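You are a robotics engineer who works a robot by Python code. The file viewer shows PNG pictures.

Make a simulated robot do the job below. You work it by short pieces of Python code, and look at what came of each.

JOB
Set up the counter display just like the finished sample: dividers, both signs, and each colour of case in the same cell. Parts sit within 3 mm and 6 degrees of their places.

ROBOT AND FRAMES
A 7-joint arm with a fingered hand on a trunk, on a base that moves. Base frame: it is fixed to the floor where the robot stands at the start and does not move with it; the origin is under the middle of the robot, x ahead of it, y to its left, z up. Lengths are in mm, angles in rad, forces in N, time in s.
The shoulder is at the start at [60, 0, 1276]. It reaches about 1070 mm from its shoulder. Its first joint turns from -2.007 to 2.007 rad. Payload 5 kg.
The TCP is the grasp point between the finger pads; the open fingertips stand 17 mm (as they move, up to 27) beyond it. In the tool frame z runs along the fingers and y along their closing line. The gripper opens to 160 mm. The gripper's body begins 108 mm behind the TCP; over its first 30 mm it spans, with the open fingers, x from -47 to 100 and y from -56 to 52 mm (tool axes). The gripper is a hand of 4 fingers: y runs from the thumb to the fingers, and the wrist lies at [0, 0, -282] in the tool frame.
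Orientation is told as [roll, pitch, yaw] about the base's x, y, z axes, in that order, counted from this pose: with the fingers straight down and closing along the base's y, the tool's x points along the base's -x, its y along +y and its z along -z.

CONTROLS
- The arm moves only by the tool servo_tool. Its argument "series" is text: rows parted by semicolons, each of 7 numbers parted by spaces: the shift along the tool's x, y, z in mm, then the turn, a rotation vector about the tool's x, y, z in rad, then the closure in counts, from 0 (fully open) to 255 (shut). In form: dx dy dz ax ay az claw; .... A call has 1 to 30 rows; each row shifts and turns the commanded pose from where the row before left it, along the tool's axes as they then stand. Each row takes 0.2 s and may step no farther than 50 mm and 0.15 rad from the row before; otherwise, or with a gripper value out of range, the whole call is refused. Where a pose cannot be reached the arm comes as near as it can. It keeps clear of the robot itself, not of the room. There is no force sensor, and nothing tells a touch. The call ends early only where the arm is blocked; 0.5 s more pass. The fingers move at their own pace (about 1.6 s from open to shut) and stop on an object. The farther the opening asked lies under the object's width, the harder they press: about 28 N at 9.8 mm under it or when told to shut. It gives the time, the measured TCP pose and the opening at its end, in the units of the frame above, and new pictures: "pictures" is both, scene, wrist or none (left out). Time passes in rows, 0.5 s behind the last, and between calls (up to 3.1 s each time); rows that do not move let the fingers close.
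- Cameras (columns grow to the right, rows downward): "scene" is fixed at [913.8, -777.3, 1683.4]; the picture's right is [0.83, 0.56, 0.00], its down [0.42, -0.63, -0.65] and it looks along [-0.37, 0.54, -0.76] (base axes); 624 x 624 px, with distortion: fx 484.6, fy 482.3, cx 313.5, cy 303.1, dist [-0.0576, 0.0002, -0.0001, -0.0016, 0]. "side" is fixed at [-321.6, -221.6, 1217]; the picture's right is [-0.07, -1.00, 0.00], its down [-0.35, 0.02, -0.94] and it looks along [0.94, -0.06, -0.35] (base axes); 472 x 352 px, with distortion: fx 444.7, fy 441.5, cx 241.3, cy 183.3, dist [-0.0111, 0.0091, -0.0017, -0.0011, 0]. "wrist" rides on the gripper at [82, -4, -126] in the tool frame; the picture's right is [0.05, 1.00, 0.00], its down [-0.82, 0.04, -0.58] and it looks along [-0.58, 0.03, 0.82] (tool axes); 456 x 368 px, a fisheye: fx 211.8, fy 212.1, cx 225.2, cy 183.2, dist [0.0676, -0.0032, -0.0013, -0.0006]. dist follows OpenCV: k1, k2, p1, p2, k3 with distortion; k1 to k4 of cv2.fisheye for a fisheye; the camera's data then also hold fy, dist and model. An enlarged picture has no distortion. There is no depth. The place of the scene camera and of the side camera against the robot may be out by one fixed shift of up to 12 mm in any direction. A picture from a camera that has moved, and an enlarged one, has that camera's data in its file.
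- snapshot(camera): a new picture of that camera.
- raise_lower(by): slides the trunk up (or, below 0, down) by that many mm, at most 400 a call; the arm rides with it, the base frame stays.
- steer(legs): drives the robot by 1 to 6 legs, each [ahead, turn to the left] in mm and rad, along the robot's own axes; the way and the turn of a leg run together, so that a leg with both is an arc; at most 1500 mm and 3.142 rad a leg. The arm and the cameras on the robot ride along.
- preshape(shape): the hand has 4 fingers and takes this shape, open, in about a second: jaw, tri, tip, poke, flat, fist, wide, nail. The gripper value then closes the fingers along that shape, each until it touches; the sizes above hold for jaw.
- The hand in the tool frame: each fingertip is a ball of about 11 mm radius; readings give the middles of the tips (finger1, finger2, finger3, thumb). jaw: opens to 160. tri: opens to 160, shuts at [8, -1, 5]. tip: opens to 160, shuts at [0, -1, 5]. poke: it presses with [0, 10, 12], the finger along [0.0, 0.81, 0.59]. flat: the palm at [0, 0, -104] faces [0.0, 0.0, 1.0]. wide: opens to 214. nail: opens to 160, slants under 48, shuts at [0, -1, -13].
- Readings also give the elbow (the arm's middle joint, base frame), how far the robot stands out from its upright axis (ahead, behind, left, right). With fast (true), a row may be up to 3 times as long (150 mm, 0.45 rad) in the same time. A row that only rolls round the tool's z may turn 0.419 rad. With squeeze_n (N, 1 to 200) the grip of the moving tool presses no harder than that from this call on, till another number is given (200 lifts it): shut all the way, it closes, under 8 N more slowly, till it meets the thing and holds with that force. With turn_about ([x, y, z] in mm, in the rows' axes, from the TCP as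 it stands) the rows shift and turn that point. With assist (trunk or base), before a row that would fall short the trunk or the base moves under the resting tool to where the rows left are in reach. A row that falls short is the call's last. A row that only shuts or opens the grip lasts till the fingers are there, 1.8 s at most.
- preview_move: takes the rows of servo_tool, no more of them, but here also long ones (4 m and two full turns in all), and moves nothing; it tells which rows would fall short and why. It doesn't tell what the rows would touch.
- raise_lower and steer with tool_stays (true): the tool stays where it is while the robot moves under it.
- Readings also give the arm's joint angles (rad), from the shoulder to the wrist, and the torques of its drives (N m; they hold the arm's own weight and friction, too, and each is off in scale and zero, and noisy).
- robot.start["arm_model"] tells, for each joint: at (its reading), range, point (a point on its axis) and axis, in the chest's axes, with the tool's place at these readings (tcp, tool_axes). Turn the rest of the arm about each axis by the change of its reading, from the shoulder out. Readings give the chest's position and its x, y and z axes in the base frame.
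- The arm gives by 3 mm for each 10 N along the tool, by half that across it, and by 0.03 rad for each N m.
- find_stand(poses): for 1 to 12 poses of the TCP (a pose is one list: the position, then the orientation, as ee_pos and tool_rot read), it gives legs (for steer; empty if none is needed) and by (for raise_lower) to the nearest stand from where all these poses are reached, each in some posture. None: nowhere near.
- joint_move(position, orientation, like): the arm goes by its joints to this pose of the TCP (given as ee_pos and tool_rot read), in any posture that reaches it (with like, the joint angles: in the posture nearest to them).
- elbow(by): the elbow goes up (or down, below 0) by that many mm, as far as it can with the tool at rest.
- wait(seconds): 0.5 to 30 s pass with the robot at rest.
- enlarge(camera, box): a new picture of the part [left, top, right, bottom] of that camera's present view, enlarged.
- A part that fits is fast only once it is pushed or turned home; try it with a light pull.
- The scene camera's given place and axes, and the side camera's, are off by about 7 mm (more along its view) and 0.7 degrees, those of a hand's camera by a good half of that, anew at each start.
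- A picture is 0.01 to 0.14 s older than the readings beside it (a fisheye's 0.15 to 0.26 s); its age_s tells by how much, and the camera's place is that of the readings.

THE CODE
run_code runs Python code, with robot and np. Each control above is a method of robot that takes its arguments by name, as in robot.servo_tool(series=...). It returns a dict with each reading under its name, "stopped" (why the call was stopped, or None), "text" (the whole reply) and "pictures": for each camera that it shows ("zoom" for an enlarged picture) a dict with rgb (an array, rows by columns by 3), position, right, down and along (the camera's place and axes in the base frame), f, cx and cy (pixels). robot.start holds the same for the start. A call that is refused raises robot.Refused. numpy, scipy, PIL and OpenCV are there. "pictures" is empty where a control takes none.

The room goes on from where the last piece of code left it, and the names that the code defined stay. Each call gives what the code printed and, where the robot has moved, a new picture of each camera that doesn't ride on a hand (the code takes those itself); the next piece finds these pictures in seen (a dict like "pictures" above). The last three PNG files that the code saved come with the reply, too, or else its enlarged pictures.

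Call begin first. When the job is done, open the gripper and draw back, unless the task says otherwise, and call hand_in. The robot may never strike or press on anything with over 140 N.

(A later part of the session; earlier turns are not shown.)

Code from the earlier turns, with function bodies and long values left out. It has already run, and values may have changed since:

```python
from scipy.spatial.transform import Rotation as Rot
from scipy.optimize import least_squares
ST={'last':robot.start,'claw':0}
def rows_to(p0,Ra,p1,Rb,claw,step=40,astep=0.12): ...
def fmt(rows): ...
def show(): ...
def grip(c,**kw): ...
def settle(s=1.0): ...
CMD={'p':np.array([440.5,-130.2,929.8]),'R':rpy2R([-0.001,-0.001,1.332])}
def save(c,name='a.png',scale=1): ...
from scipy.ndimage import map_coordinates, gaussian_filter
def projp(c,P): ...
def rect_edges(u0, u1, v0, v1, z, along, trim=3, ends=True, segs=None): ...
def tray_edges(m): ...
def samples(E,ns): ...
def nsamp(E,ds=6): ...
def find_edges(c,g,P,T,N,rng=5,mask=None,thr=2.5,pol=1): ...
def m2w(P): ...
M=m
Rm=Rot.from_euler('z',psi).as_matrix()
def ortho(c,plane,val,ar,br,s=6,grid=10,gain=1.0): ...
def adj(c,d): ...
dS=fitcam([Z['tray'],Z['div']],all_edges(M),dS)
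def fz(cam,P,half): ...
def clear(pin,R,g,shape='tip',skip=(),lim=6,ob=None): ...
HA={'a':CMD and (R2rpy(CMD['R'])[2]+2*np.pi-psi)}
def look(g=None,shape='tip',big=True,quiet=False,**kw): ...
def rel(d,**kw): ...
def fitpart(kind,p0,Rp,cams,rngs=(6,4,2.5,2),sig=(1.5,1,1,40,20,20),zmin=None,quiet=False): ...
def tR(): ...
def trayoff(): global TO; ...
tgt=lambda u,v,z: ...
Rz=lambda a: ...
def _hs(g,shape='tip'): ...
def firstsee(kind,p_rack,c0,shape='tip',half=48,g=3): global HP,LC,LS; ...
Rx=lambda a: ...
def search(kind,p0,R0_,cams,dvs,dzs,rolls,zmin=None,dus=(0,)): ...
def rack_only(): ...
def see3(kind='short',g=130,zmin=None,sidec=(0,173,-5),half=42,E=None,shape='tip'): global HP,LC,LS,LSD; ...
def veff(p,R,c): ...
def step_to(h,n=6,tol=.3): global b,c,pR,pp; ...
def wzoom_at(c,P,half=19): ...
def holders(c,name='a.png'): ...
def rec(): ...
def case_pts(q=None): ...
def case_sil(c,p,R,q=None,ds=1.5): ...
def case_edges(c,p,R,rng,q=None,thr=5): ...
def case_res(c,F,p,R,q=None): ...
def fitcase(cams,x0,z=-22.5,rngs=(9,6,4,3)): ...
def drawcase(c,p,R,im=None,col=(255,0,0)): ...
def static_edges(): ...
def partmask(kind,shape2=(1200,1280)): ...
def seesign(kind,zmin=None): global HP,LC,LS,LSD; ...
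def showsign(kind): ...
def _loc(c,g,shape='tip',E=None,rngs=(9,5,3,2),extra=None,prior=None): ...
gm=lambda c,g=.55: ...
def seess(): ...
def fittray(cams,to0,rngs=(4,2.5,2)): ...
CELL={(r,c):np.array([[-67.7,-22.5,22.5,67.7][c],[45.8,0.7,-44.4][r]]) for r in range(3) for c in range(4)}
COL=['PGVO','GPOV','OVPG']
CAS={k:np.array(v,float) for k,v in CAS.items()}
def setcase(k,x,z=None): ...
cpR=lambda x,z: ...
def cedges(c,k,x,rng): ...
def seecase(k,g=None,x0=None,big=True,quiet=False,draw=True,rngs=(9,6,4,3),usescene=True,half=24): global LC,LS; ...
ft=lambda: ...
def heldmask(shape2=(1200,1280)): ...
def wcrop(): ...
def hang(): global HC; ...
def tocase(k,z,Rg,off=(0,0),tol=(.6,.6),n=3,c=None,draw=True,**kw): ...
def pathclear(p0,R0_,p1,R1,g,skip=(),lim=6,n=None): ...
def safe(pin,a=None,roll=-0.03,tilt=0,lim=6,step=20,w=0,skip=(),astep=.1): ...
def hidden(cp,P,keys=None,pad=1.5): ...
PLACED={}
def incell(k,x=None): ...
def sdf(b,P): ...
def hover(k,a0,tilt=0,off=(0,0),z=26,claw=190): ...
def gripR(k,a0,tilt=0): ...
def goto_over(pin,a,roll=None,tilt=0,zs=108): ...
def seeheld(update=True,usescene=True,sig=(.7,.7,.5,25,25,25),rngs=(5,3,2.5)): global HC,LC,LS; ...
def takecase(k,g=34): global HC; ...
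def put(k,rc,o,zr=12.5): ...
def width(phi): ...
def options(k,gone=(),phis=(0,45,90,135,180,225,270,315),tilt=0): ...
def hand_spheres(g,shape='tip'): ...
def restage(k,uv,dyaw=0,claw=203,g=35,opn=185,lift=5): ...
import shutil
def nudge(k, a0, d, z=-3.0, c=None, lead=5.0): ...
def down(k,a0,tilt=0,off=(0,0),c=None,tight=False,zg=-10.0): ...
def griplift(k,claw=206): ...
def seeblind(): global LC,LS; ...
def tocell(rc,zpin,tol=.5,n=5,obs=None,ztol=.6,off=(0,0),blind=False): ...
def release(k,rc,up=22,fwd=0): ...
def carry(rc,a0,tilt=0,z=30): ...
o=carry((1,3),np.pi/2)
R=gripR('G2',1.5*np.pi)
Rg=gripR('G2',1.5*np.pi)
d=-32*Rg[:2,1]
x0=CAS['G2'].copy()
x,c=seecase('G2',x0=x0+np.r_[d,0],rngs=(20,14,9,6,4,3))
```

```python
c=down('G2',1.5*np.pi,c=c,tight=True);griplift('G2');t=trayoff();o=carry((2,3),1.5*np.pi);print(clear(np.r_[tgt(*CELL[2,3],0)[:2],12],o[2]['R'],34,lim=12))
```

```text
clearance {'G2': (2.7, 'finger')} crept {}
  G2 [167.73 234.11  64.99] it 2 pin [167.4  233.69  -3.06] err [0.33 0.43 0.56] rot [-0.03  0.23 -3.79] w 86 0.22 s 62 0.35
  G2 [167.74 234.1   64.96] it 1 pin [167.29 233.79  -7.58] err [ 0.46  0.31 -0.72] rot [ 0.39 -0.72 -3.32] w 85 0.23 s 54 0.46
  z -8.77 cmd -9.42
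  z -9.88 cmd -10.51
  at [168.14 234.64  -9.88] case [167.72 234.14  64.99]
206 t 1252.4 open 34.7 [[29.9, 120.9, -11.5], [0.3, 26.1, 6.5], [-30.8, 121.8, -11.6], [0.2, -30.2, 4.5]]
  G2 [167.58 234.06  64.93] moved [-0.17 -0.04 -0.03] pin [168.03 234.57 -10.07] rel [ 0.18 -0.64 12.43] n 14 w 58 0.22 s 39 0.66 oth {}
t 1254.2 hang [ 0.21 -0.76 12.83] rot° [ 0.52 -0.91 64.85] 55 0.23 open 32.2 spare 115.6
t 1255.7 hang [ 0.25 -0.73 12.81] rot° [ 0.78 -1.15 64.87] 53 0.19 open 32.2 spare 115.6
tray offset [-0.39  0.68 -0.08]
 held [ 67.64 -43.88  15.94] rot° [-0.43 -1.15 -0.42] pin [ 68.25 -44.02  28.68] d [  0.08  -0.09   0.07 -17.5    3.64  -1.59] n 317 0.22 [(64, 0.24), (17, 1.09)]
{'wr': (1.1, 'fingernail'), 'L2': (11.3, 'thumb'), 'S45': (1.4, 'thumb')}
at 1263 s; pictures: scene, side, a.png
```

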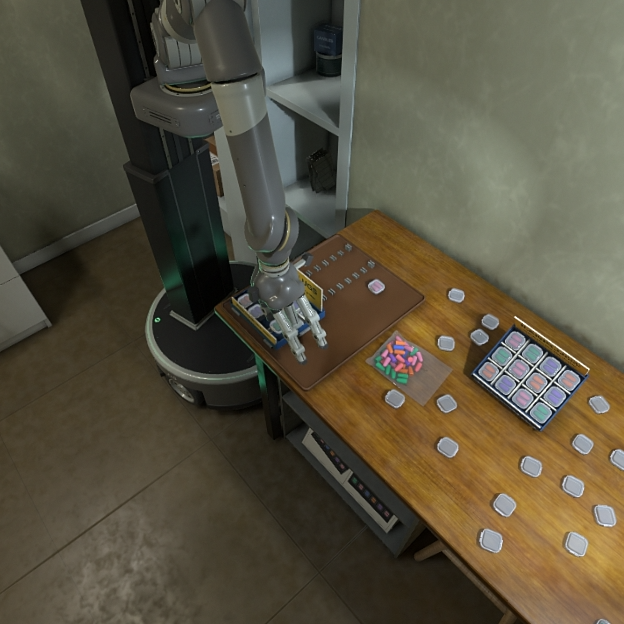

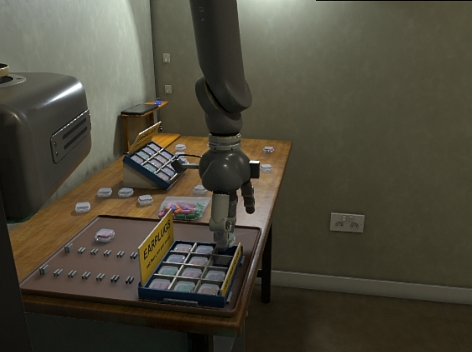

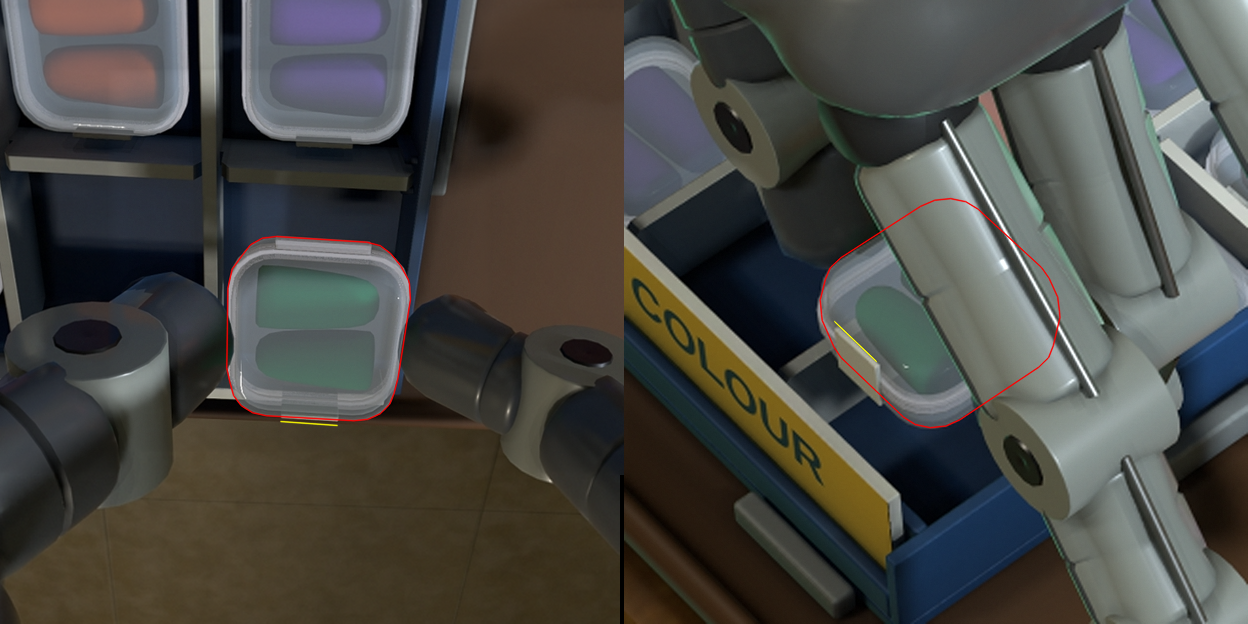

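```python
c=put('G2',(2,3),o);shutil.copy('a.png','b.png')
x=CAS['P3'];print(clear(np.r_[x[:2],-10],gripR('P3',1.5*np.pi),40,'tip2',skip=('P3','mat','table'),lim=12))
c=hover('P3',1.5*np.pi)
```

```text
held [ 67.73 -43.07   6.94] rot° [-1.22 -0.03 -0.01] pin [ 68.61 -43.17  19.68] d [ -0.05  -0.05  -0.02 -14.55   3.1   -1.42] n 300 0.29 [(58, 0.25)]
  cell err [-0.43 -0.82 -0.68] rot° [0.   0.02 0.02]
 held [ 67.32 -42.54  -0.16] rot° [-2.39 -0.53  0.07] pin [ 68.11 -42.48  12.59] d [  0.08  -0.14   0.   -19.14  -8.27   1.16] n 290 0.27 [(66, 0.15)]
 held [ 67.49 -44.13   0.6 ] rot° [-2.95 -0.66  0.08] pin [ 68.27 -43.98  13.41] d [  0.03  -0.11  -0.07 -11.1   -2.81   0.33] n 290 0.29 [(66, 0.16)]
  cell err [-0.1  -0.01 -0.91] rot° [-0.01  0.64 -0.03]
  G2 [ 67.45 -44.1    0.28] moved [ 0.15 -0.37  0.28] pin [ 66.96 -45.34  33.84] rel [ 1.21  1.27 53.33] n 410 w 60 0.21 s 21 0.15 oth {}
IN CELL G2 (2, 3) [ 0.15 -0.37  0.28]
{'rimR': (5.2, 'crept'), 'bag': (3.5, 'spare-30')}
  P3 [110.11 240.26  -3.34] moved [0.11 0.22 0.38] pin [109.58 240.93  25.72] rel [-0.59  0.56 48.22] n 113 w 87 0.14 s 73 0.61 oth {}
at 1279 s; pictures: scene, side, b.png, a.png
```

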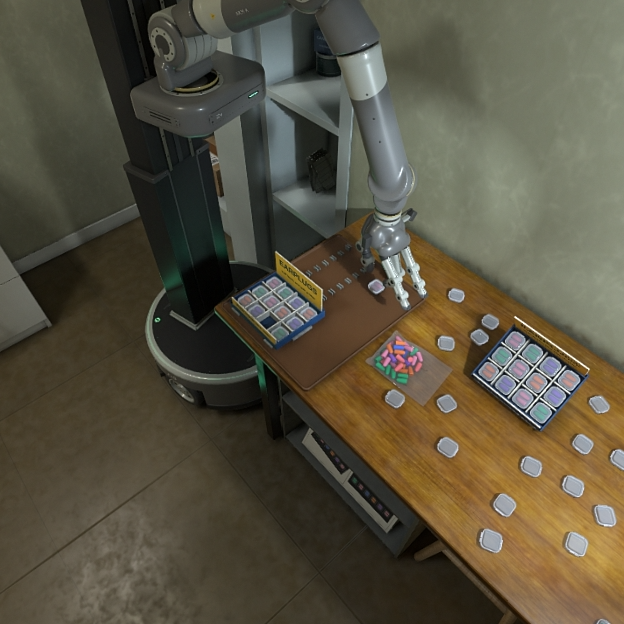

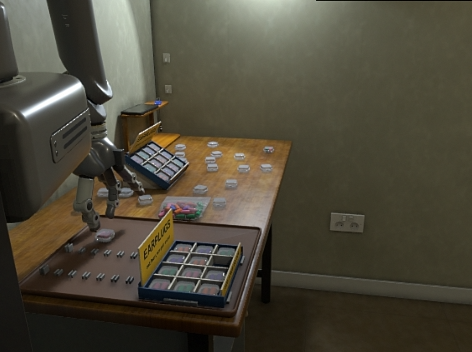

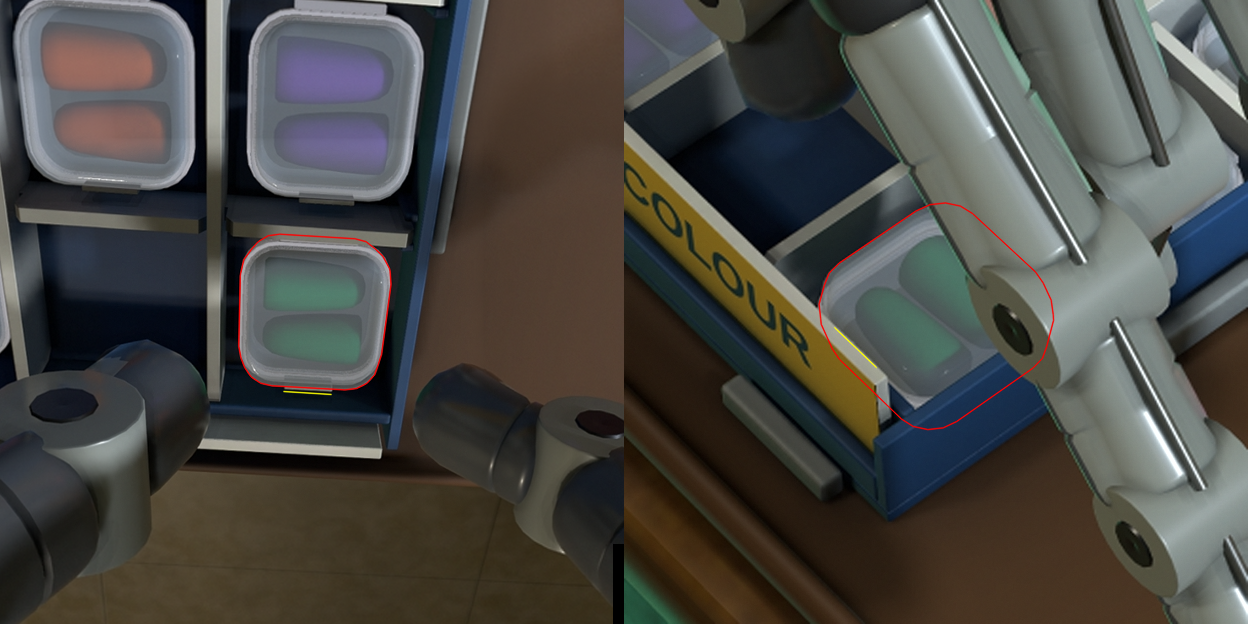

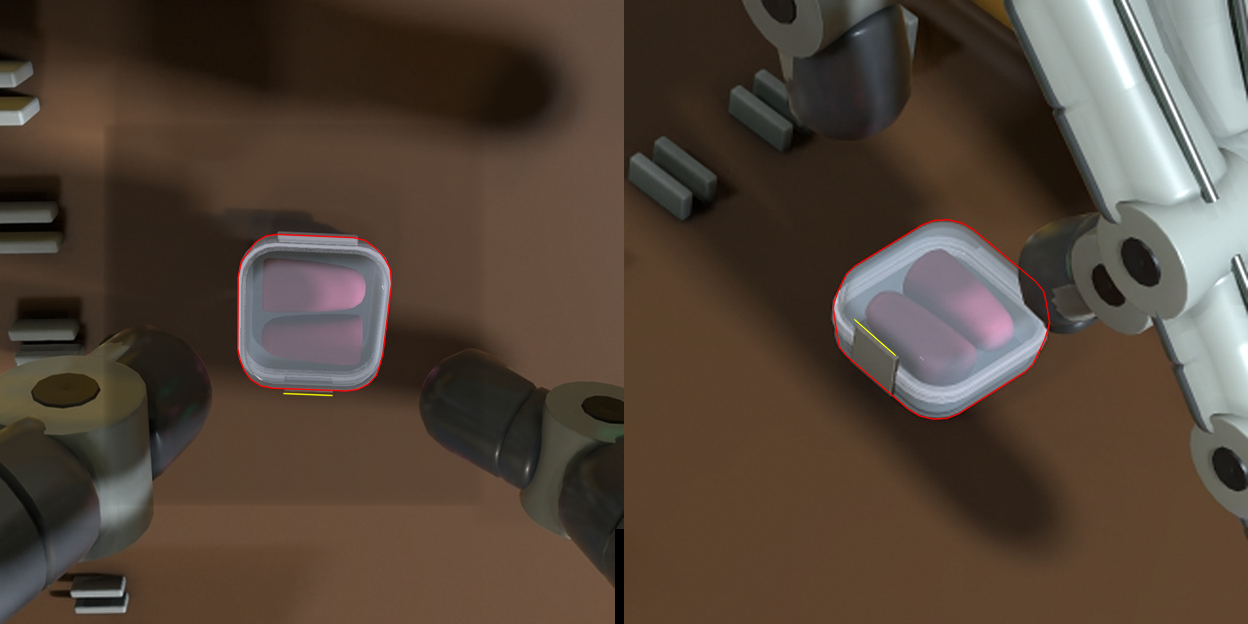

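```python
c=down('P3',1.5*np.pi,c=c);griplift('P3');t=trayoff();o=carry((2,2),1.5*np.pi);print(clear(np.r_[tgt(*CELL[2,2],0)[:2],12],o[2]['R'],34,lim=12));c=put('P3',(2,2),o)
```

```text
clearance {'P3': (2.2, 'finger')} crept {}
  P3 [110.18 239.97  -3.54] it 2 pin [111.15 240.02   6.8 ] err [-0.97 -0.05  0.2 ] rot [-0.51 -0.05  1.38] w 84 0.19 s 60 0.61
  P3 [110.13 240.07  -3.56] it 3 pin [109.79 239.75  -8.17] err [ 0.34  0.31 -0.13] rot [-1.05 -0.12  0.79] w 82 0.17 s 45 0.59
  z -9.45 cmd -9.30
  z -9.43 cmd -9.84
  z -10.12 cmd -10.40
  at [109.94 239.99 -10.12] case [110.05 240.14  -3.49]
206 t 1290.3 open 35.4 [[29.6, 119.4, -10.2], [-0.1, 26.0, 6.7], [-30.4, 117.1, -9.8], [0.4, -29.6, 4.1]]
  P3 [109.34 240.17  -3.51] moved [-0.79  0.1   0.05] pin [109.68 240.03 -10.52] rel [ 0.11 -0.33 11.99] n 58 w 57 0.31 s 35 0.77 oth {}
t 1292.1 hang [ 0.12 -0.29 12.36] rot° [-0.95 -0.82 -3.62] 56 0.25 open 33.0 spare 119.4
t 1293.6 hang [ 0.1  -0.26 12.36] rot° [-1.32 -1.07 -3.6 ] 56 0.23 open 33.0 spare 119.4
tray offset [-0.36  0.68  0.29]
 held [ 24.35 -43.49  15.83] rot° [-1.12 -1.24 -0.32] pin [ 24.49 -43.46  28.25] d [ 0.11 -0.14 -0.06  3.94 -2.71 -0.54] n 371 0.25 [(57, 0.18), (22, 1.24)]
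{'L2': (11.3, 'thumb'), 'S0': (1.5, 'thumb'), 'S45': (0.6, 'finger'), 'V2': (1.8, 'thumbnail'), 'G2': (2.7, 'fingernail')}
 held [ 21.64 -43.65   7.26] rot° [-1.58 -0.21  0.34] pin [ 22.   -43.61  19.64] d [-0.04 -0.    0.03 -7.99  3.37  1.5 ] n 375 0.25 [(57, 0.2)]
  cell err [ 0.54 -0.28 -0.64] rot° [-0.01  0.2  -0.3 ]
 held [ 22.55 -42.95   0.11] rot° [-2.39 -0.62  0.37] pin [ 22.86 -42.81  12.5 ] d [  0.06  -0.1   -0.   -14.21  -7.58   0.26] n 367 0.27 [(65, 0.15)]
 held [ 22.73 -44.53  -0.08] rot° [-2.87 -0.78  0.39] pin [ 23.   -44.31  12.35] d [ 0.03 -0.08 -0.05 -8.18 -2.76  0.33] n 366 0.25 [(65, 0.16)]
  cell err [-0.46  0.42  0.15] rot° [-0.01  0.76 -0.31]
  P3 [ 22.77 -44.38   0.45] moved [ 0.62 -0.67  0.45] pin [ 22.98 -43.88  33.73] rel [-0.48  0.53 53.23] n 489 w 55 0.15 s 20 0.14 oth {}
IN CELL P3 (2, 2) [ 0.62 -0.67  0.43]
at 1309 s; pictures: scene, side, a.png
```

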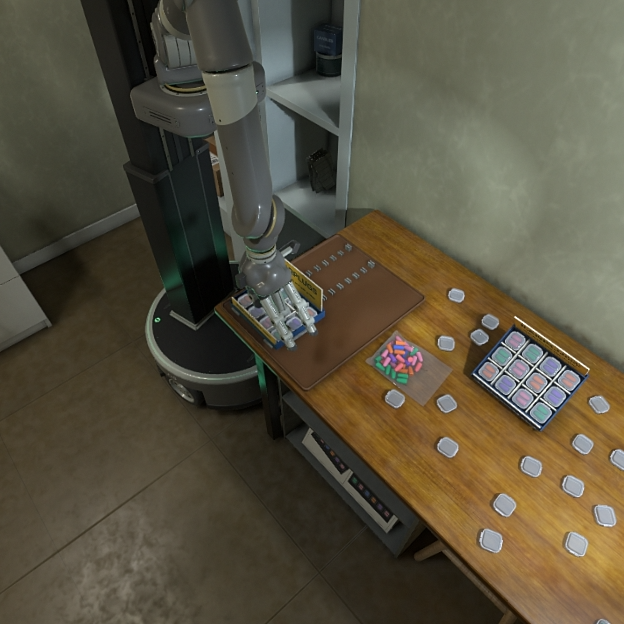

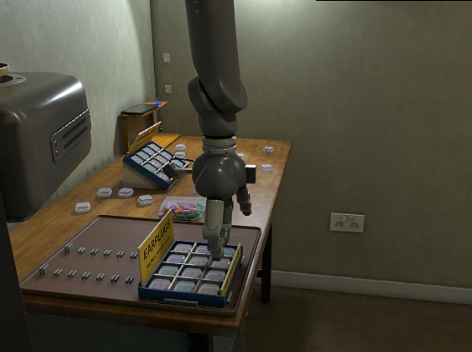

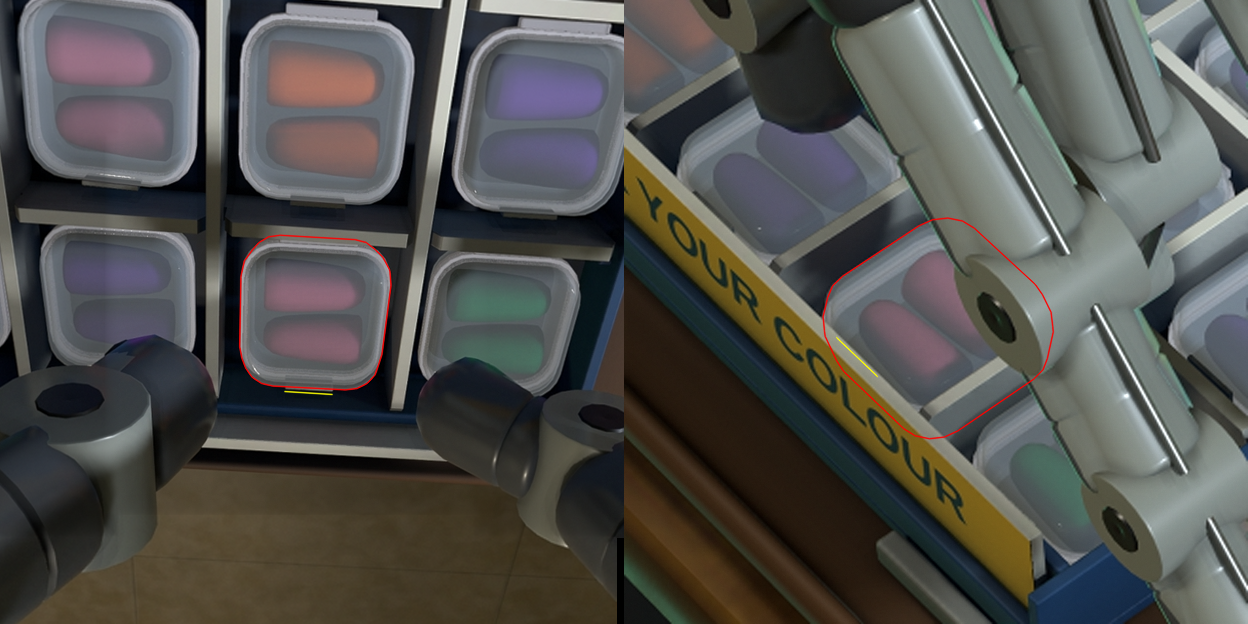

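```python
safe([22,-44,70],1.5*np.pi,0,step=12,lim=3);safe([0,-70,100],1.5*np.pi,0,step=15,w=.8)
c=look();im=c['rgb'].copy()
for k,rc in sorted(PLACED.items(),key=lambda t:t[1]):
    x=CAS[k].copy();x0=x.copy()
    for rng in(6,4,3):
        F=cedges(c,k,x,rng);x=least_squares(lambda y:np.r_[case_res(c,F,*cpR(y,-19.5)),(y-x0)/20],x,max_nfev=10).x
    print(rc,k,COL[rc[0]][rc[1]]==k[0],incell(k,x),len(F[0]),'%.2f'%np.median(np.abs(F[5])))
save(ortho(c,'z',-3,(-105,105),(-90,90),s=5,grid=0,gain=1.2),'a.png');CTOP=c
```

```text
pin [  1.4  -69.05  98.38] dev [ 1.58  0.58 -1.62  0.37 -1.62  3.48] n 539 med 0.24 sd [0.06 0.08 0.06] read [ 0.65  0.92 -0.01]
(0, 0) P2 True [-0.53  0.38  0.03] 64 0.38
(0, 1) G3 True [ 0.06  0.51 -0.21] 52 0.13
(0, 2) V3 True [-0.84 -0.06  0.  ] 53 0.10
(0, 3) O2 True [-0.73 -0.26  0.46] 37 0.27
(1, 0) G1 True [-0.17  0.15  0.44] 63 0.56
(1, 1) P1 True [ 0.16  0.64 -2.06] 54 0.18
(1, 2) O1 True [-0.68 -0.47 -0.02] 49 0.13
(1, 3) V1 True [ 0.6   0.01 -0.59] 66 0.32
(2, 0) O3 True [-0.86  1.52 -1.55] 55 0.37
(2, 1) V2 True [-0.78  0.27  0.47] 50 0.19
(2, 2) P3 True [ 0.6  -0.78  0.85] 63 0.17
(2, 3) G2 True [ 0.22 -0.62  0.58] 59 0.09
at 1312 s; pictures: scene, side, a.png
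```

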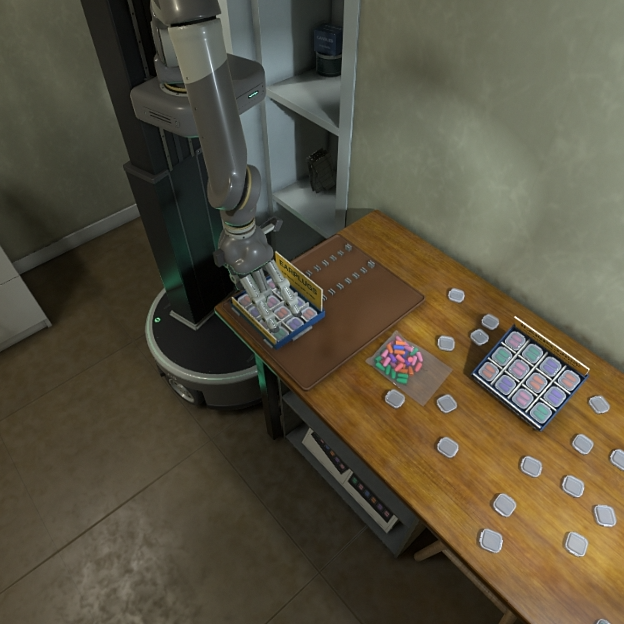

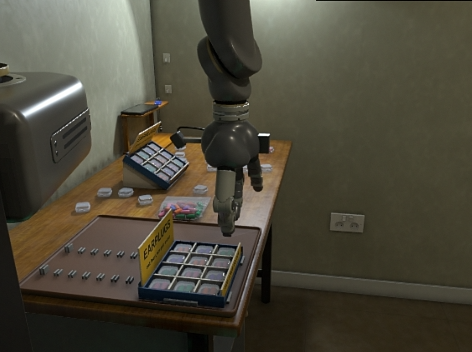

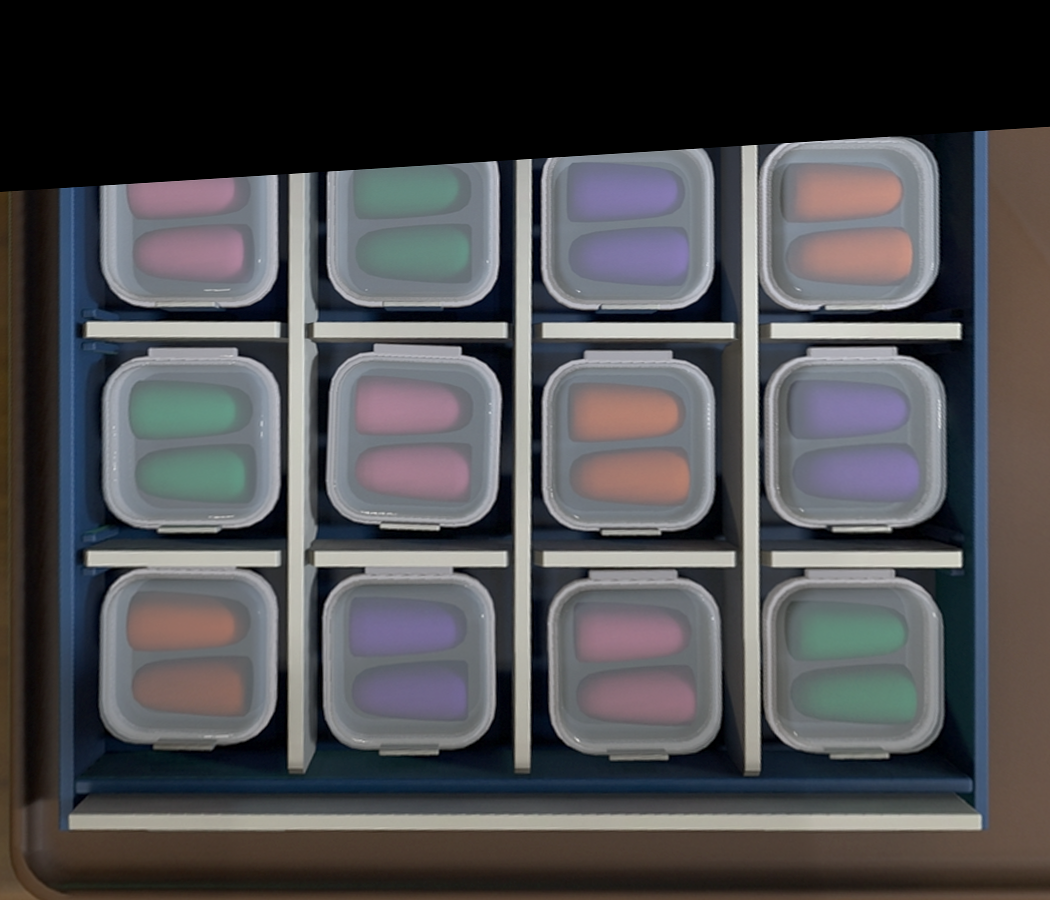

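```python
safe([0,-70,150],1.5*np.pi,0,step=20);safe([-10,215,170],1.5*np.pi,0,step=25,w=.8);show()
t=trayoff();s=adj(robot.enlarge(camera='scene',box=[222,242,337,357])['pictures']['zoom'],dS);sd=fz('side',m2w([0,0,15]),70)
for nm_,kind,p0,R0_ in[('big sign','bs',[0,71.8,75.5],np.eye(3)),('small sign','ss',[0,-70.4,10.5],np.eye(3))]+[('long %g'%v_,'long',[0,v_,.3],np.eye(3)) for v_ in(23.2,-21.8)]+[('short %g'%u_,'short',[u_,.7,.3],Rz(np.pi/2)) for u_ in(-45,0,45)]:
    p0=tgt(*p0);p,R=fitpart(kind,p0,R0_,[s,sd,CTOP] if kind!='bs' else [s,sd],rngs=(6,4,2.5,2),sig=(2,1.5,1.5,10,10,10),zmin=-1.5 if kind in('long','short') else (7 if kind=='bs' else 1),quiet=True)
    print(nm_,'offset',p-p0,'rot°',np.degrees(Rot.from_matrix(R@R0_.T).as_rotvec()))
z=adj(robot.enlarge(camera='scene',box=[465,310,595,440])['pictures']['zoom'],dS)
save(np.hstack([s['rgb'],z['rgb']]),'a.png',1.25)
P3d=np.array([[-45,63,0],[-45,-62,0],[0,63,0],[0,-62,0],[45,63,0],[45,-62,0],[-87,23.2,0],[87,23.2,0],[-87,-21.8,0],[87,-21.8,0],[-86,71.8,75.5],[86,71.8,75.5]],float)
p2=np.array([[485,228],[197,556],[620,323],[326,662],[762,425],[462,768],[271,250],[800,637],[172,363],[690,757],[374,61],[943,455]])/1.6
sp=lambda y:(y[:3],Rot.from_rotvec(y[3:]).as_matrix())
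y=least_squares(lambda y:(projp(z,m2w(P3d@sp(y)[1].T+sp(y)[0]))-p2).ravel(),[527,260,20,.5,0,0]).x
E=tray_edges(M)[:4]+[e for v_ in(23.2,-21.8) for e in rect_edges(0,0,v_-1.5,v_+1.5,.3,'u',ends=False,segs=[(-82,-50),(-40,-5),(5,40),(50,82)])]+[e for u_ in(-45,0,45) for e in rect_edges(u_-1.5,u_+1.5,0,0,.3,'v',ends=False,segs=[(-58,58)])]+rect_edges(-84,84,70.3,73.3,75.5,'u',ends=False)+rect_edges(-84,84,-71.9,-68.9,10.5,'u',ends=False)
P,T,N=samples(E,nsamp(E,2));g_=gaussian_filter(z['rgb'][...,2].astype(np.float32),.6)
for rng in(4,3,2):
    p,R=sp(y);ok,q,n,o_=find_edges(z,g_,m2w(P@R.T+p),T@R.T@Rm.T,N@R.T@Rm.T,rng)
    y=least_squares(lambda y:np.sum((projp(z,m2w(P[ok]@sp(y)[1].T+sp(y)[0]))-q[ok])*n[ok],1),y,loss='soft_l1',f_scale=.5).x
print('sample pose',y,ok.sum(),np.median(np.abs(o_[ok])));ps_,Rs_=sp(y);im=z['rgb'].copy()
for rc,uv in CELL.items():
    x=np.r_[uv,0];pr=lambda x:(ps_+Rs_@[x[0],x[1],-19.5],Rs_@Rz(np.radians(x[2])))
    for rng in(9,5,3):
        F=case_edges(z,*pr(x),rng);x=least_squares(lambda x:case_res(z,F,*pr(x)),x,max_nfev=10).x
    drawcase(z,*pr(x),im);print(rc,x-np.r_[uv,0],len(F[0]))
save(im,'b.png',1.6)
```

```text
t 1316.5 pos [472.6, 20.6, 955.6] rot [0.003, 0.001, -1.815] open 39.0 q [0.031, 0.536, 0.086, 2.232, -0.227, 0.431, 0.288]
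tray offset [-0.36  0.68  0.29]
big sign offset [-0.81 -0.21 -0.29] rot° [ 0.01  0.03 -0.  ]
small sign offset [-0.2   0.07 -0.28] rot° [ 0.58  0.12 -0.05]
long 23.2 offset [ 0.02 -0.   -0.33] rot° [ 0.31 -0.01 -0.11]
long -21.8 offset [ 0.17 -0.17 -0.2 ] rot° [ 0.11  0.08 -0.06]
short -45 offset [-0.03  0.16 -0.29] rot° [ 0.06 -0.02 -0.17]
short 0 offset [-0.3   0.12 -0.17] rot° [ 0.09  0.02 -0.25]
short 45 offset [-0.36 -0.41  0.02] rot° [0.04 0.12 0.27]
sample pose [528.51 261.69  32.42   0.56  -0.01  -0.02] 1176 0.16798000410199165
(0, 0) [-0.03 -0.04  0.1 ] 94
(0, 1) [-0.15 -0.09  0.09] 96
(0, 2) [-0.11 -0.12  0.13] 78
(0, 3) [-0.29 -0.16  0.12] 78
(1, 0) [0.02 0.01 0.  ] 96
(1, 1) [-0.12 -0.01  0.06] 78
(1, 2) [-0.08 -0.02  0.06] 78
(1, 3) [-0.26 -0.04  0.09] 78
(2, 0) [0.05 0.09 0.01] 78
(2, 1) [-0.08  0.09  0.01] 78
(2, 2) [-0.05  0.09  0.08] 78
(2, 3) [-0.23  0.08  0.09] 78
at 1316 s; pictures: scene, side, a.png, b.png
```

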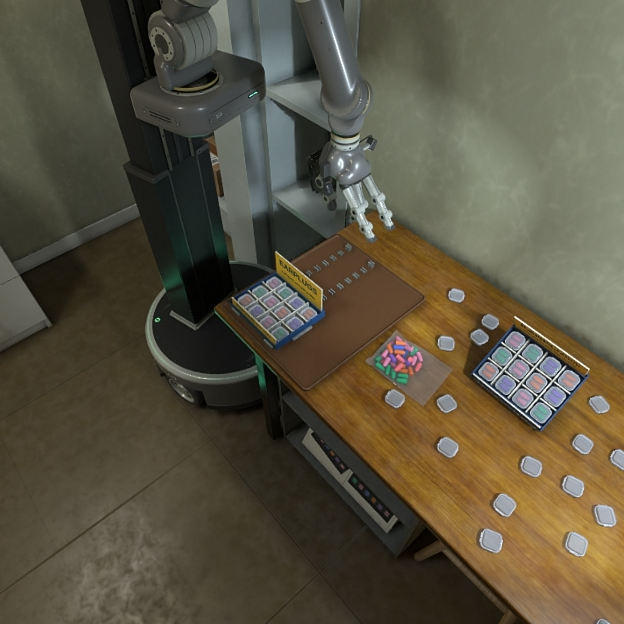

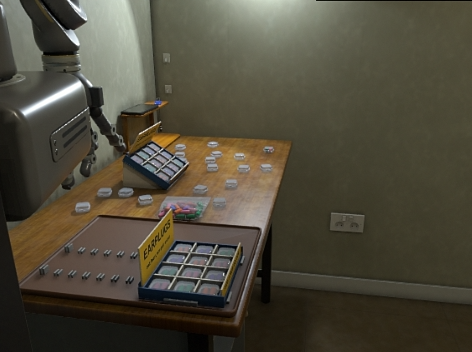

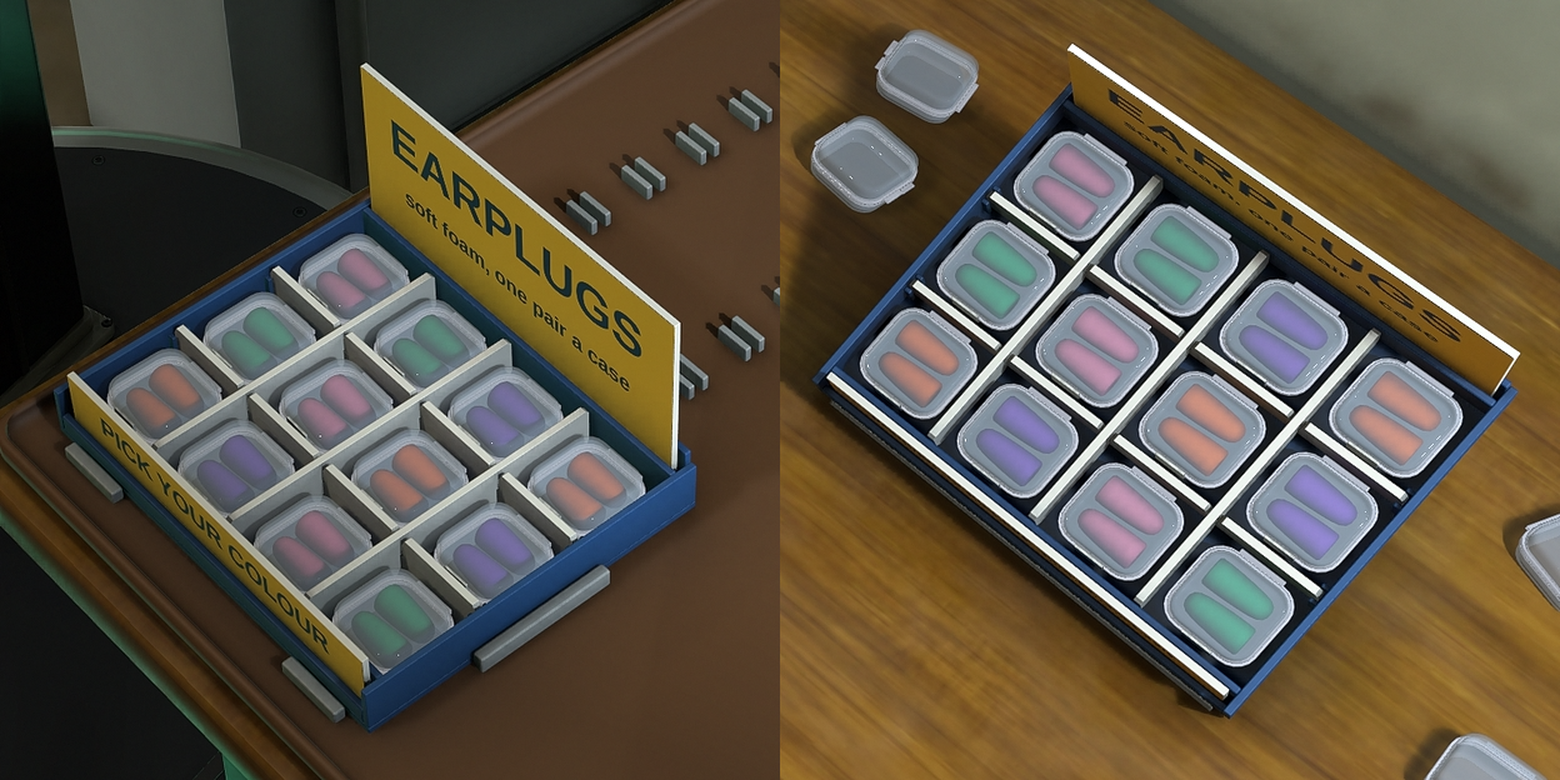

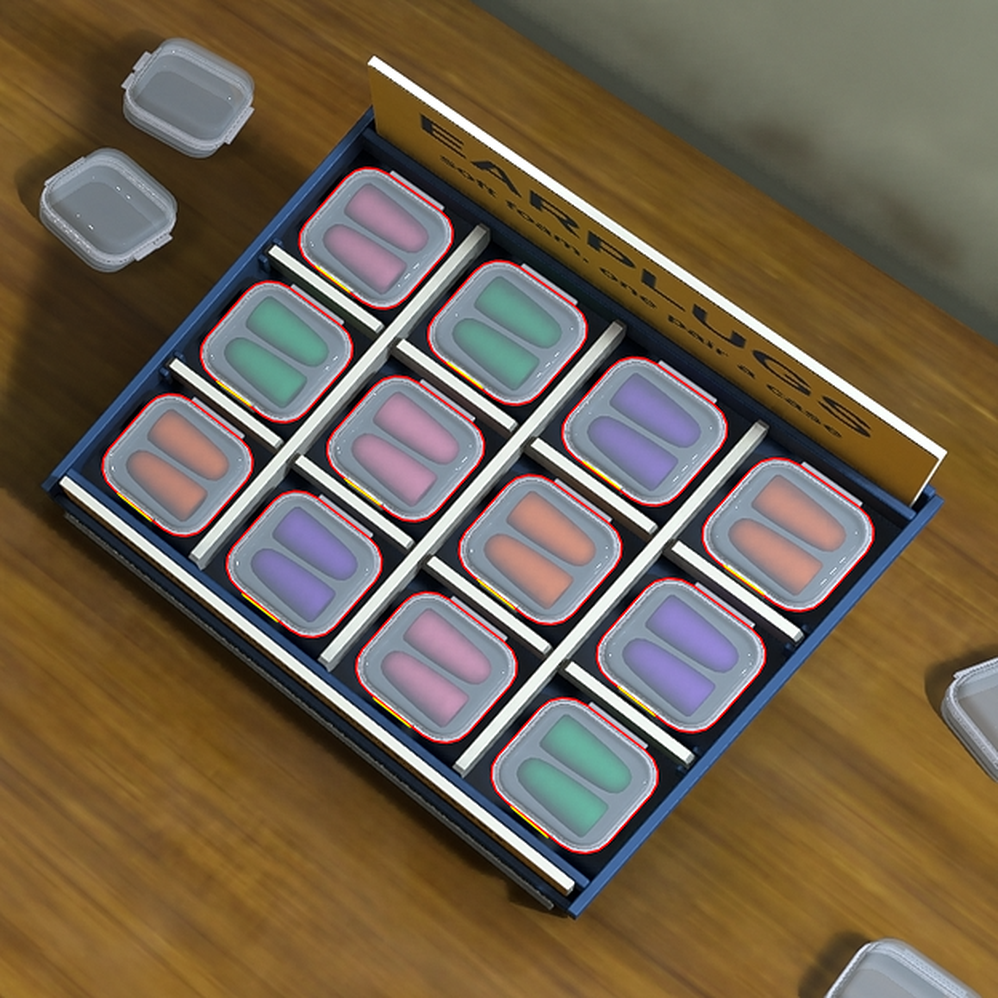

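```python
safe([70,215,200],1.5*np.pi,0,step=20,w=.5);grip(0,squeeze_n=200);settle(2);show()
s=robot.enlarge(camera='scene',box=[205,200,505,460])['pictures']['zoom'];save(s,'a.png',1.6)
```

```text
t 1321.6 pos [549.2, -0.7, 983.8] rot [0.003, 0.001, -1.814] open 159.2 q [0.082, 0.581, 0.096, 2.002, -0.265, 0.649, 0.161]
at 1322 s; pictures: scene, side, a.png
```

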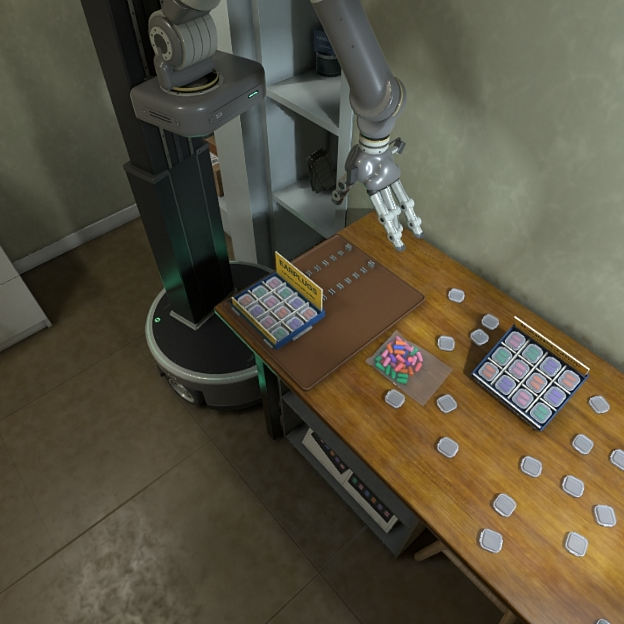

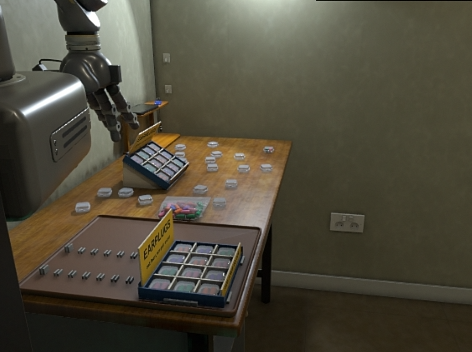

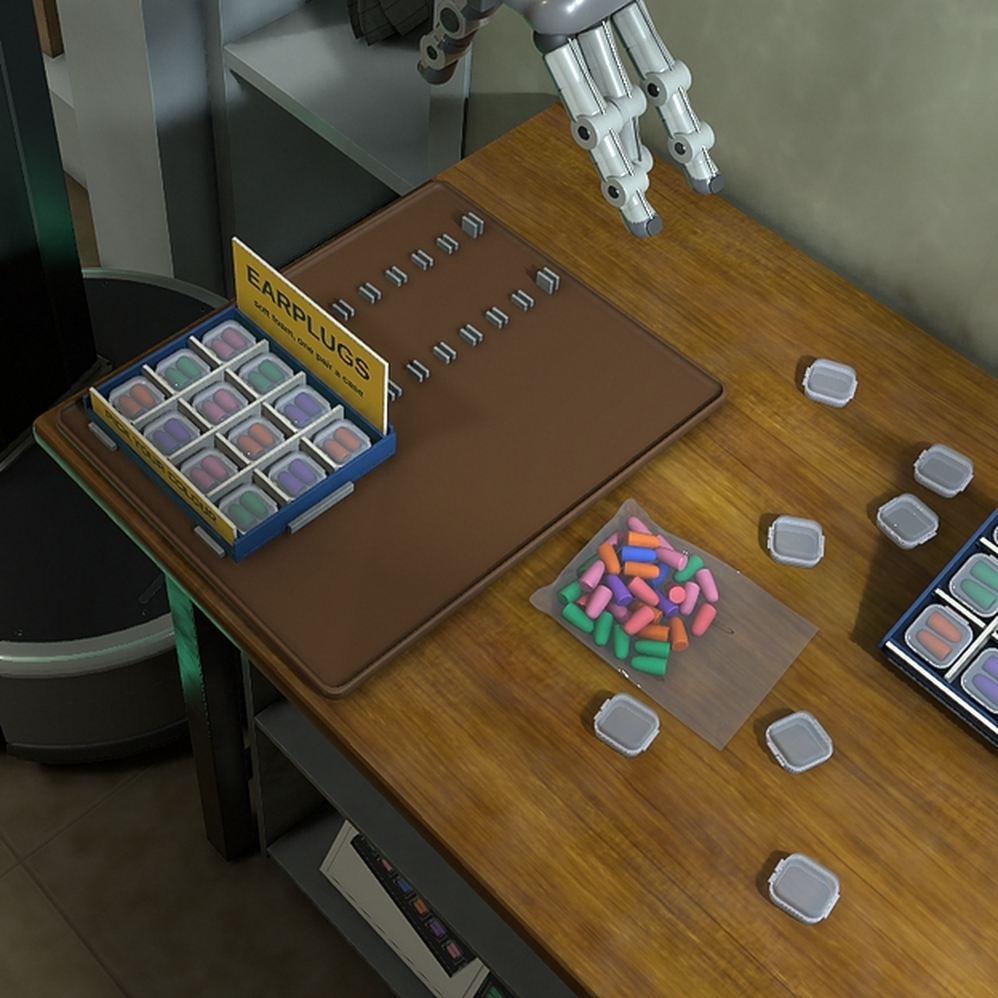

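Request:
hand_in()

```text
Handed in.
```

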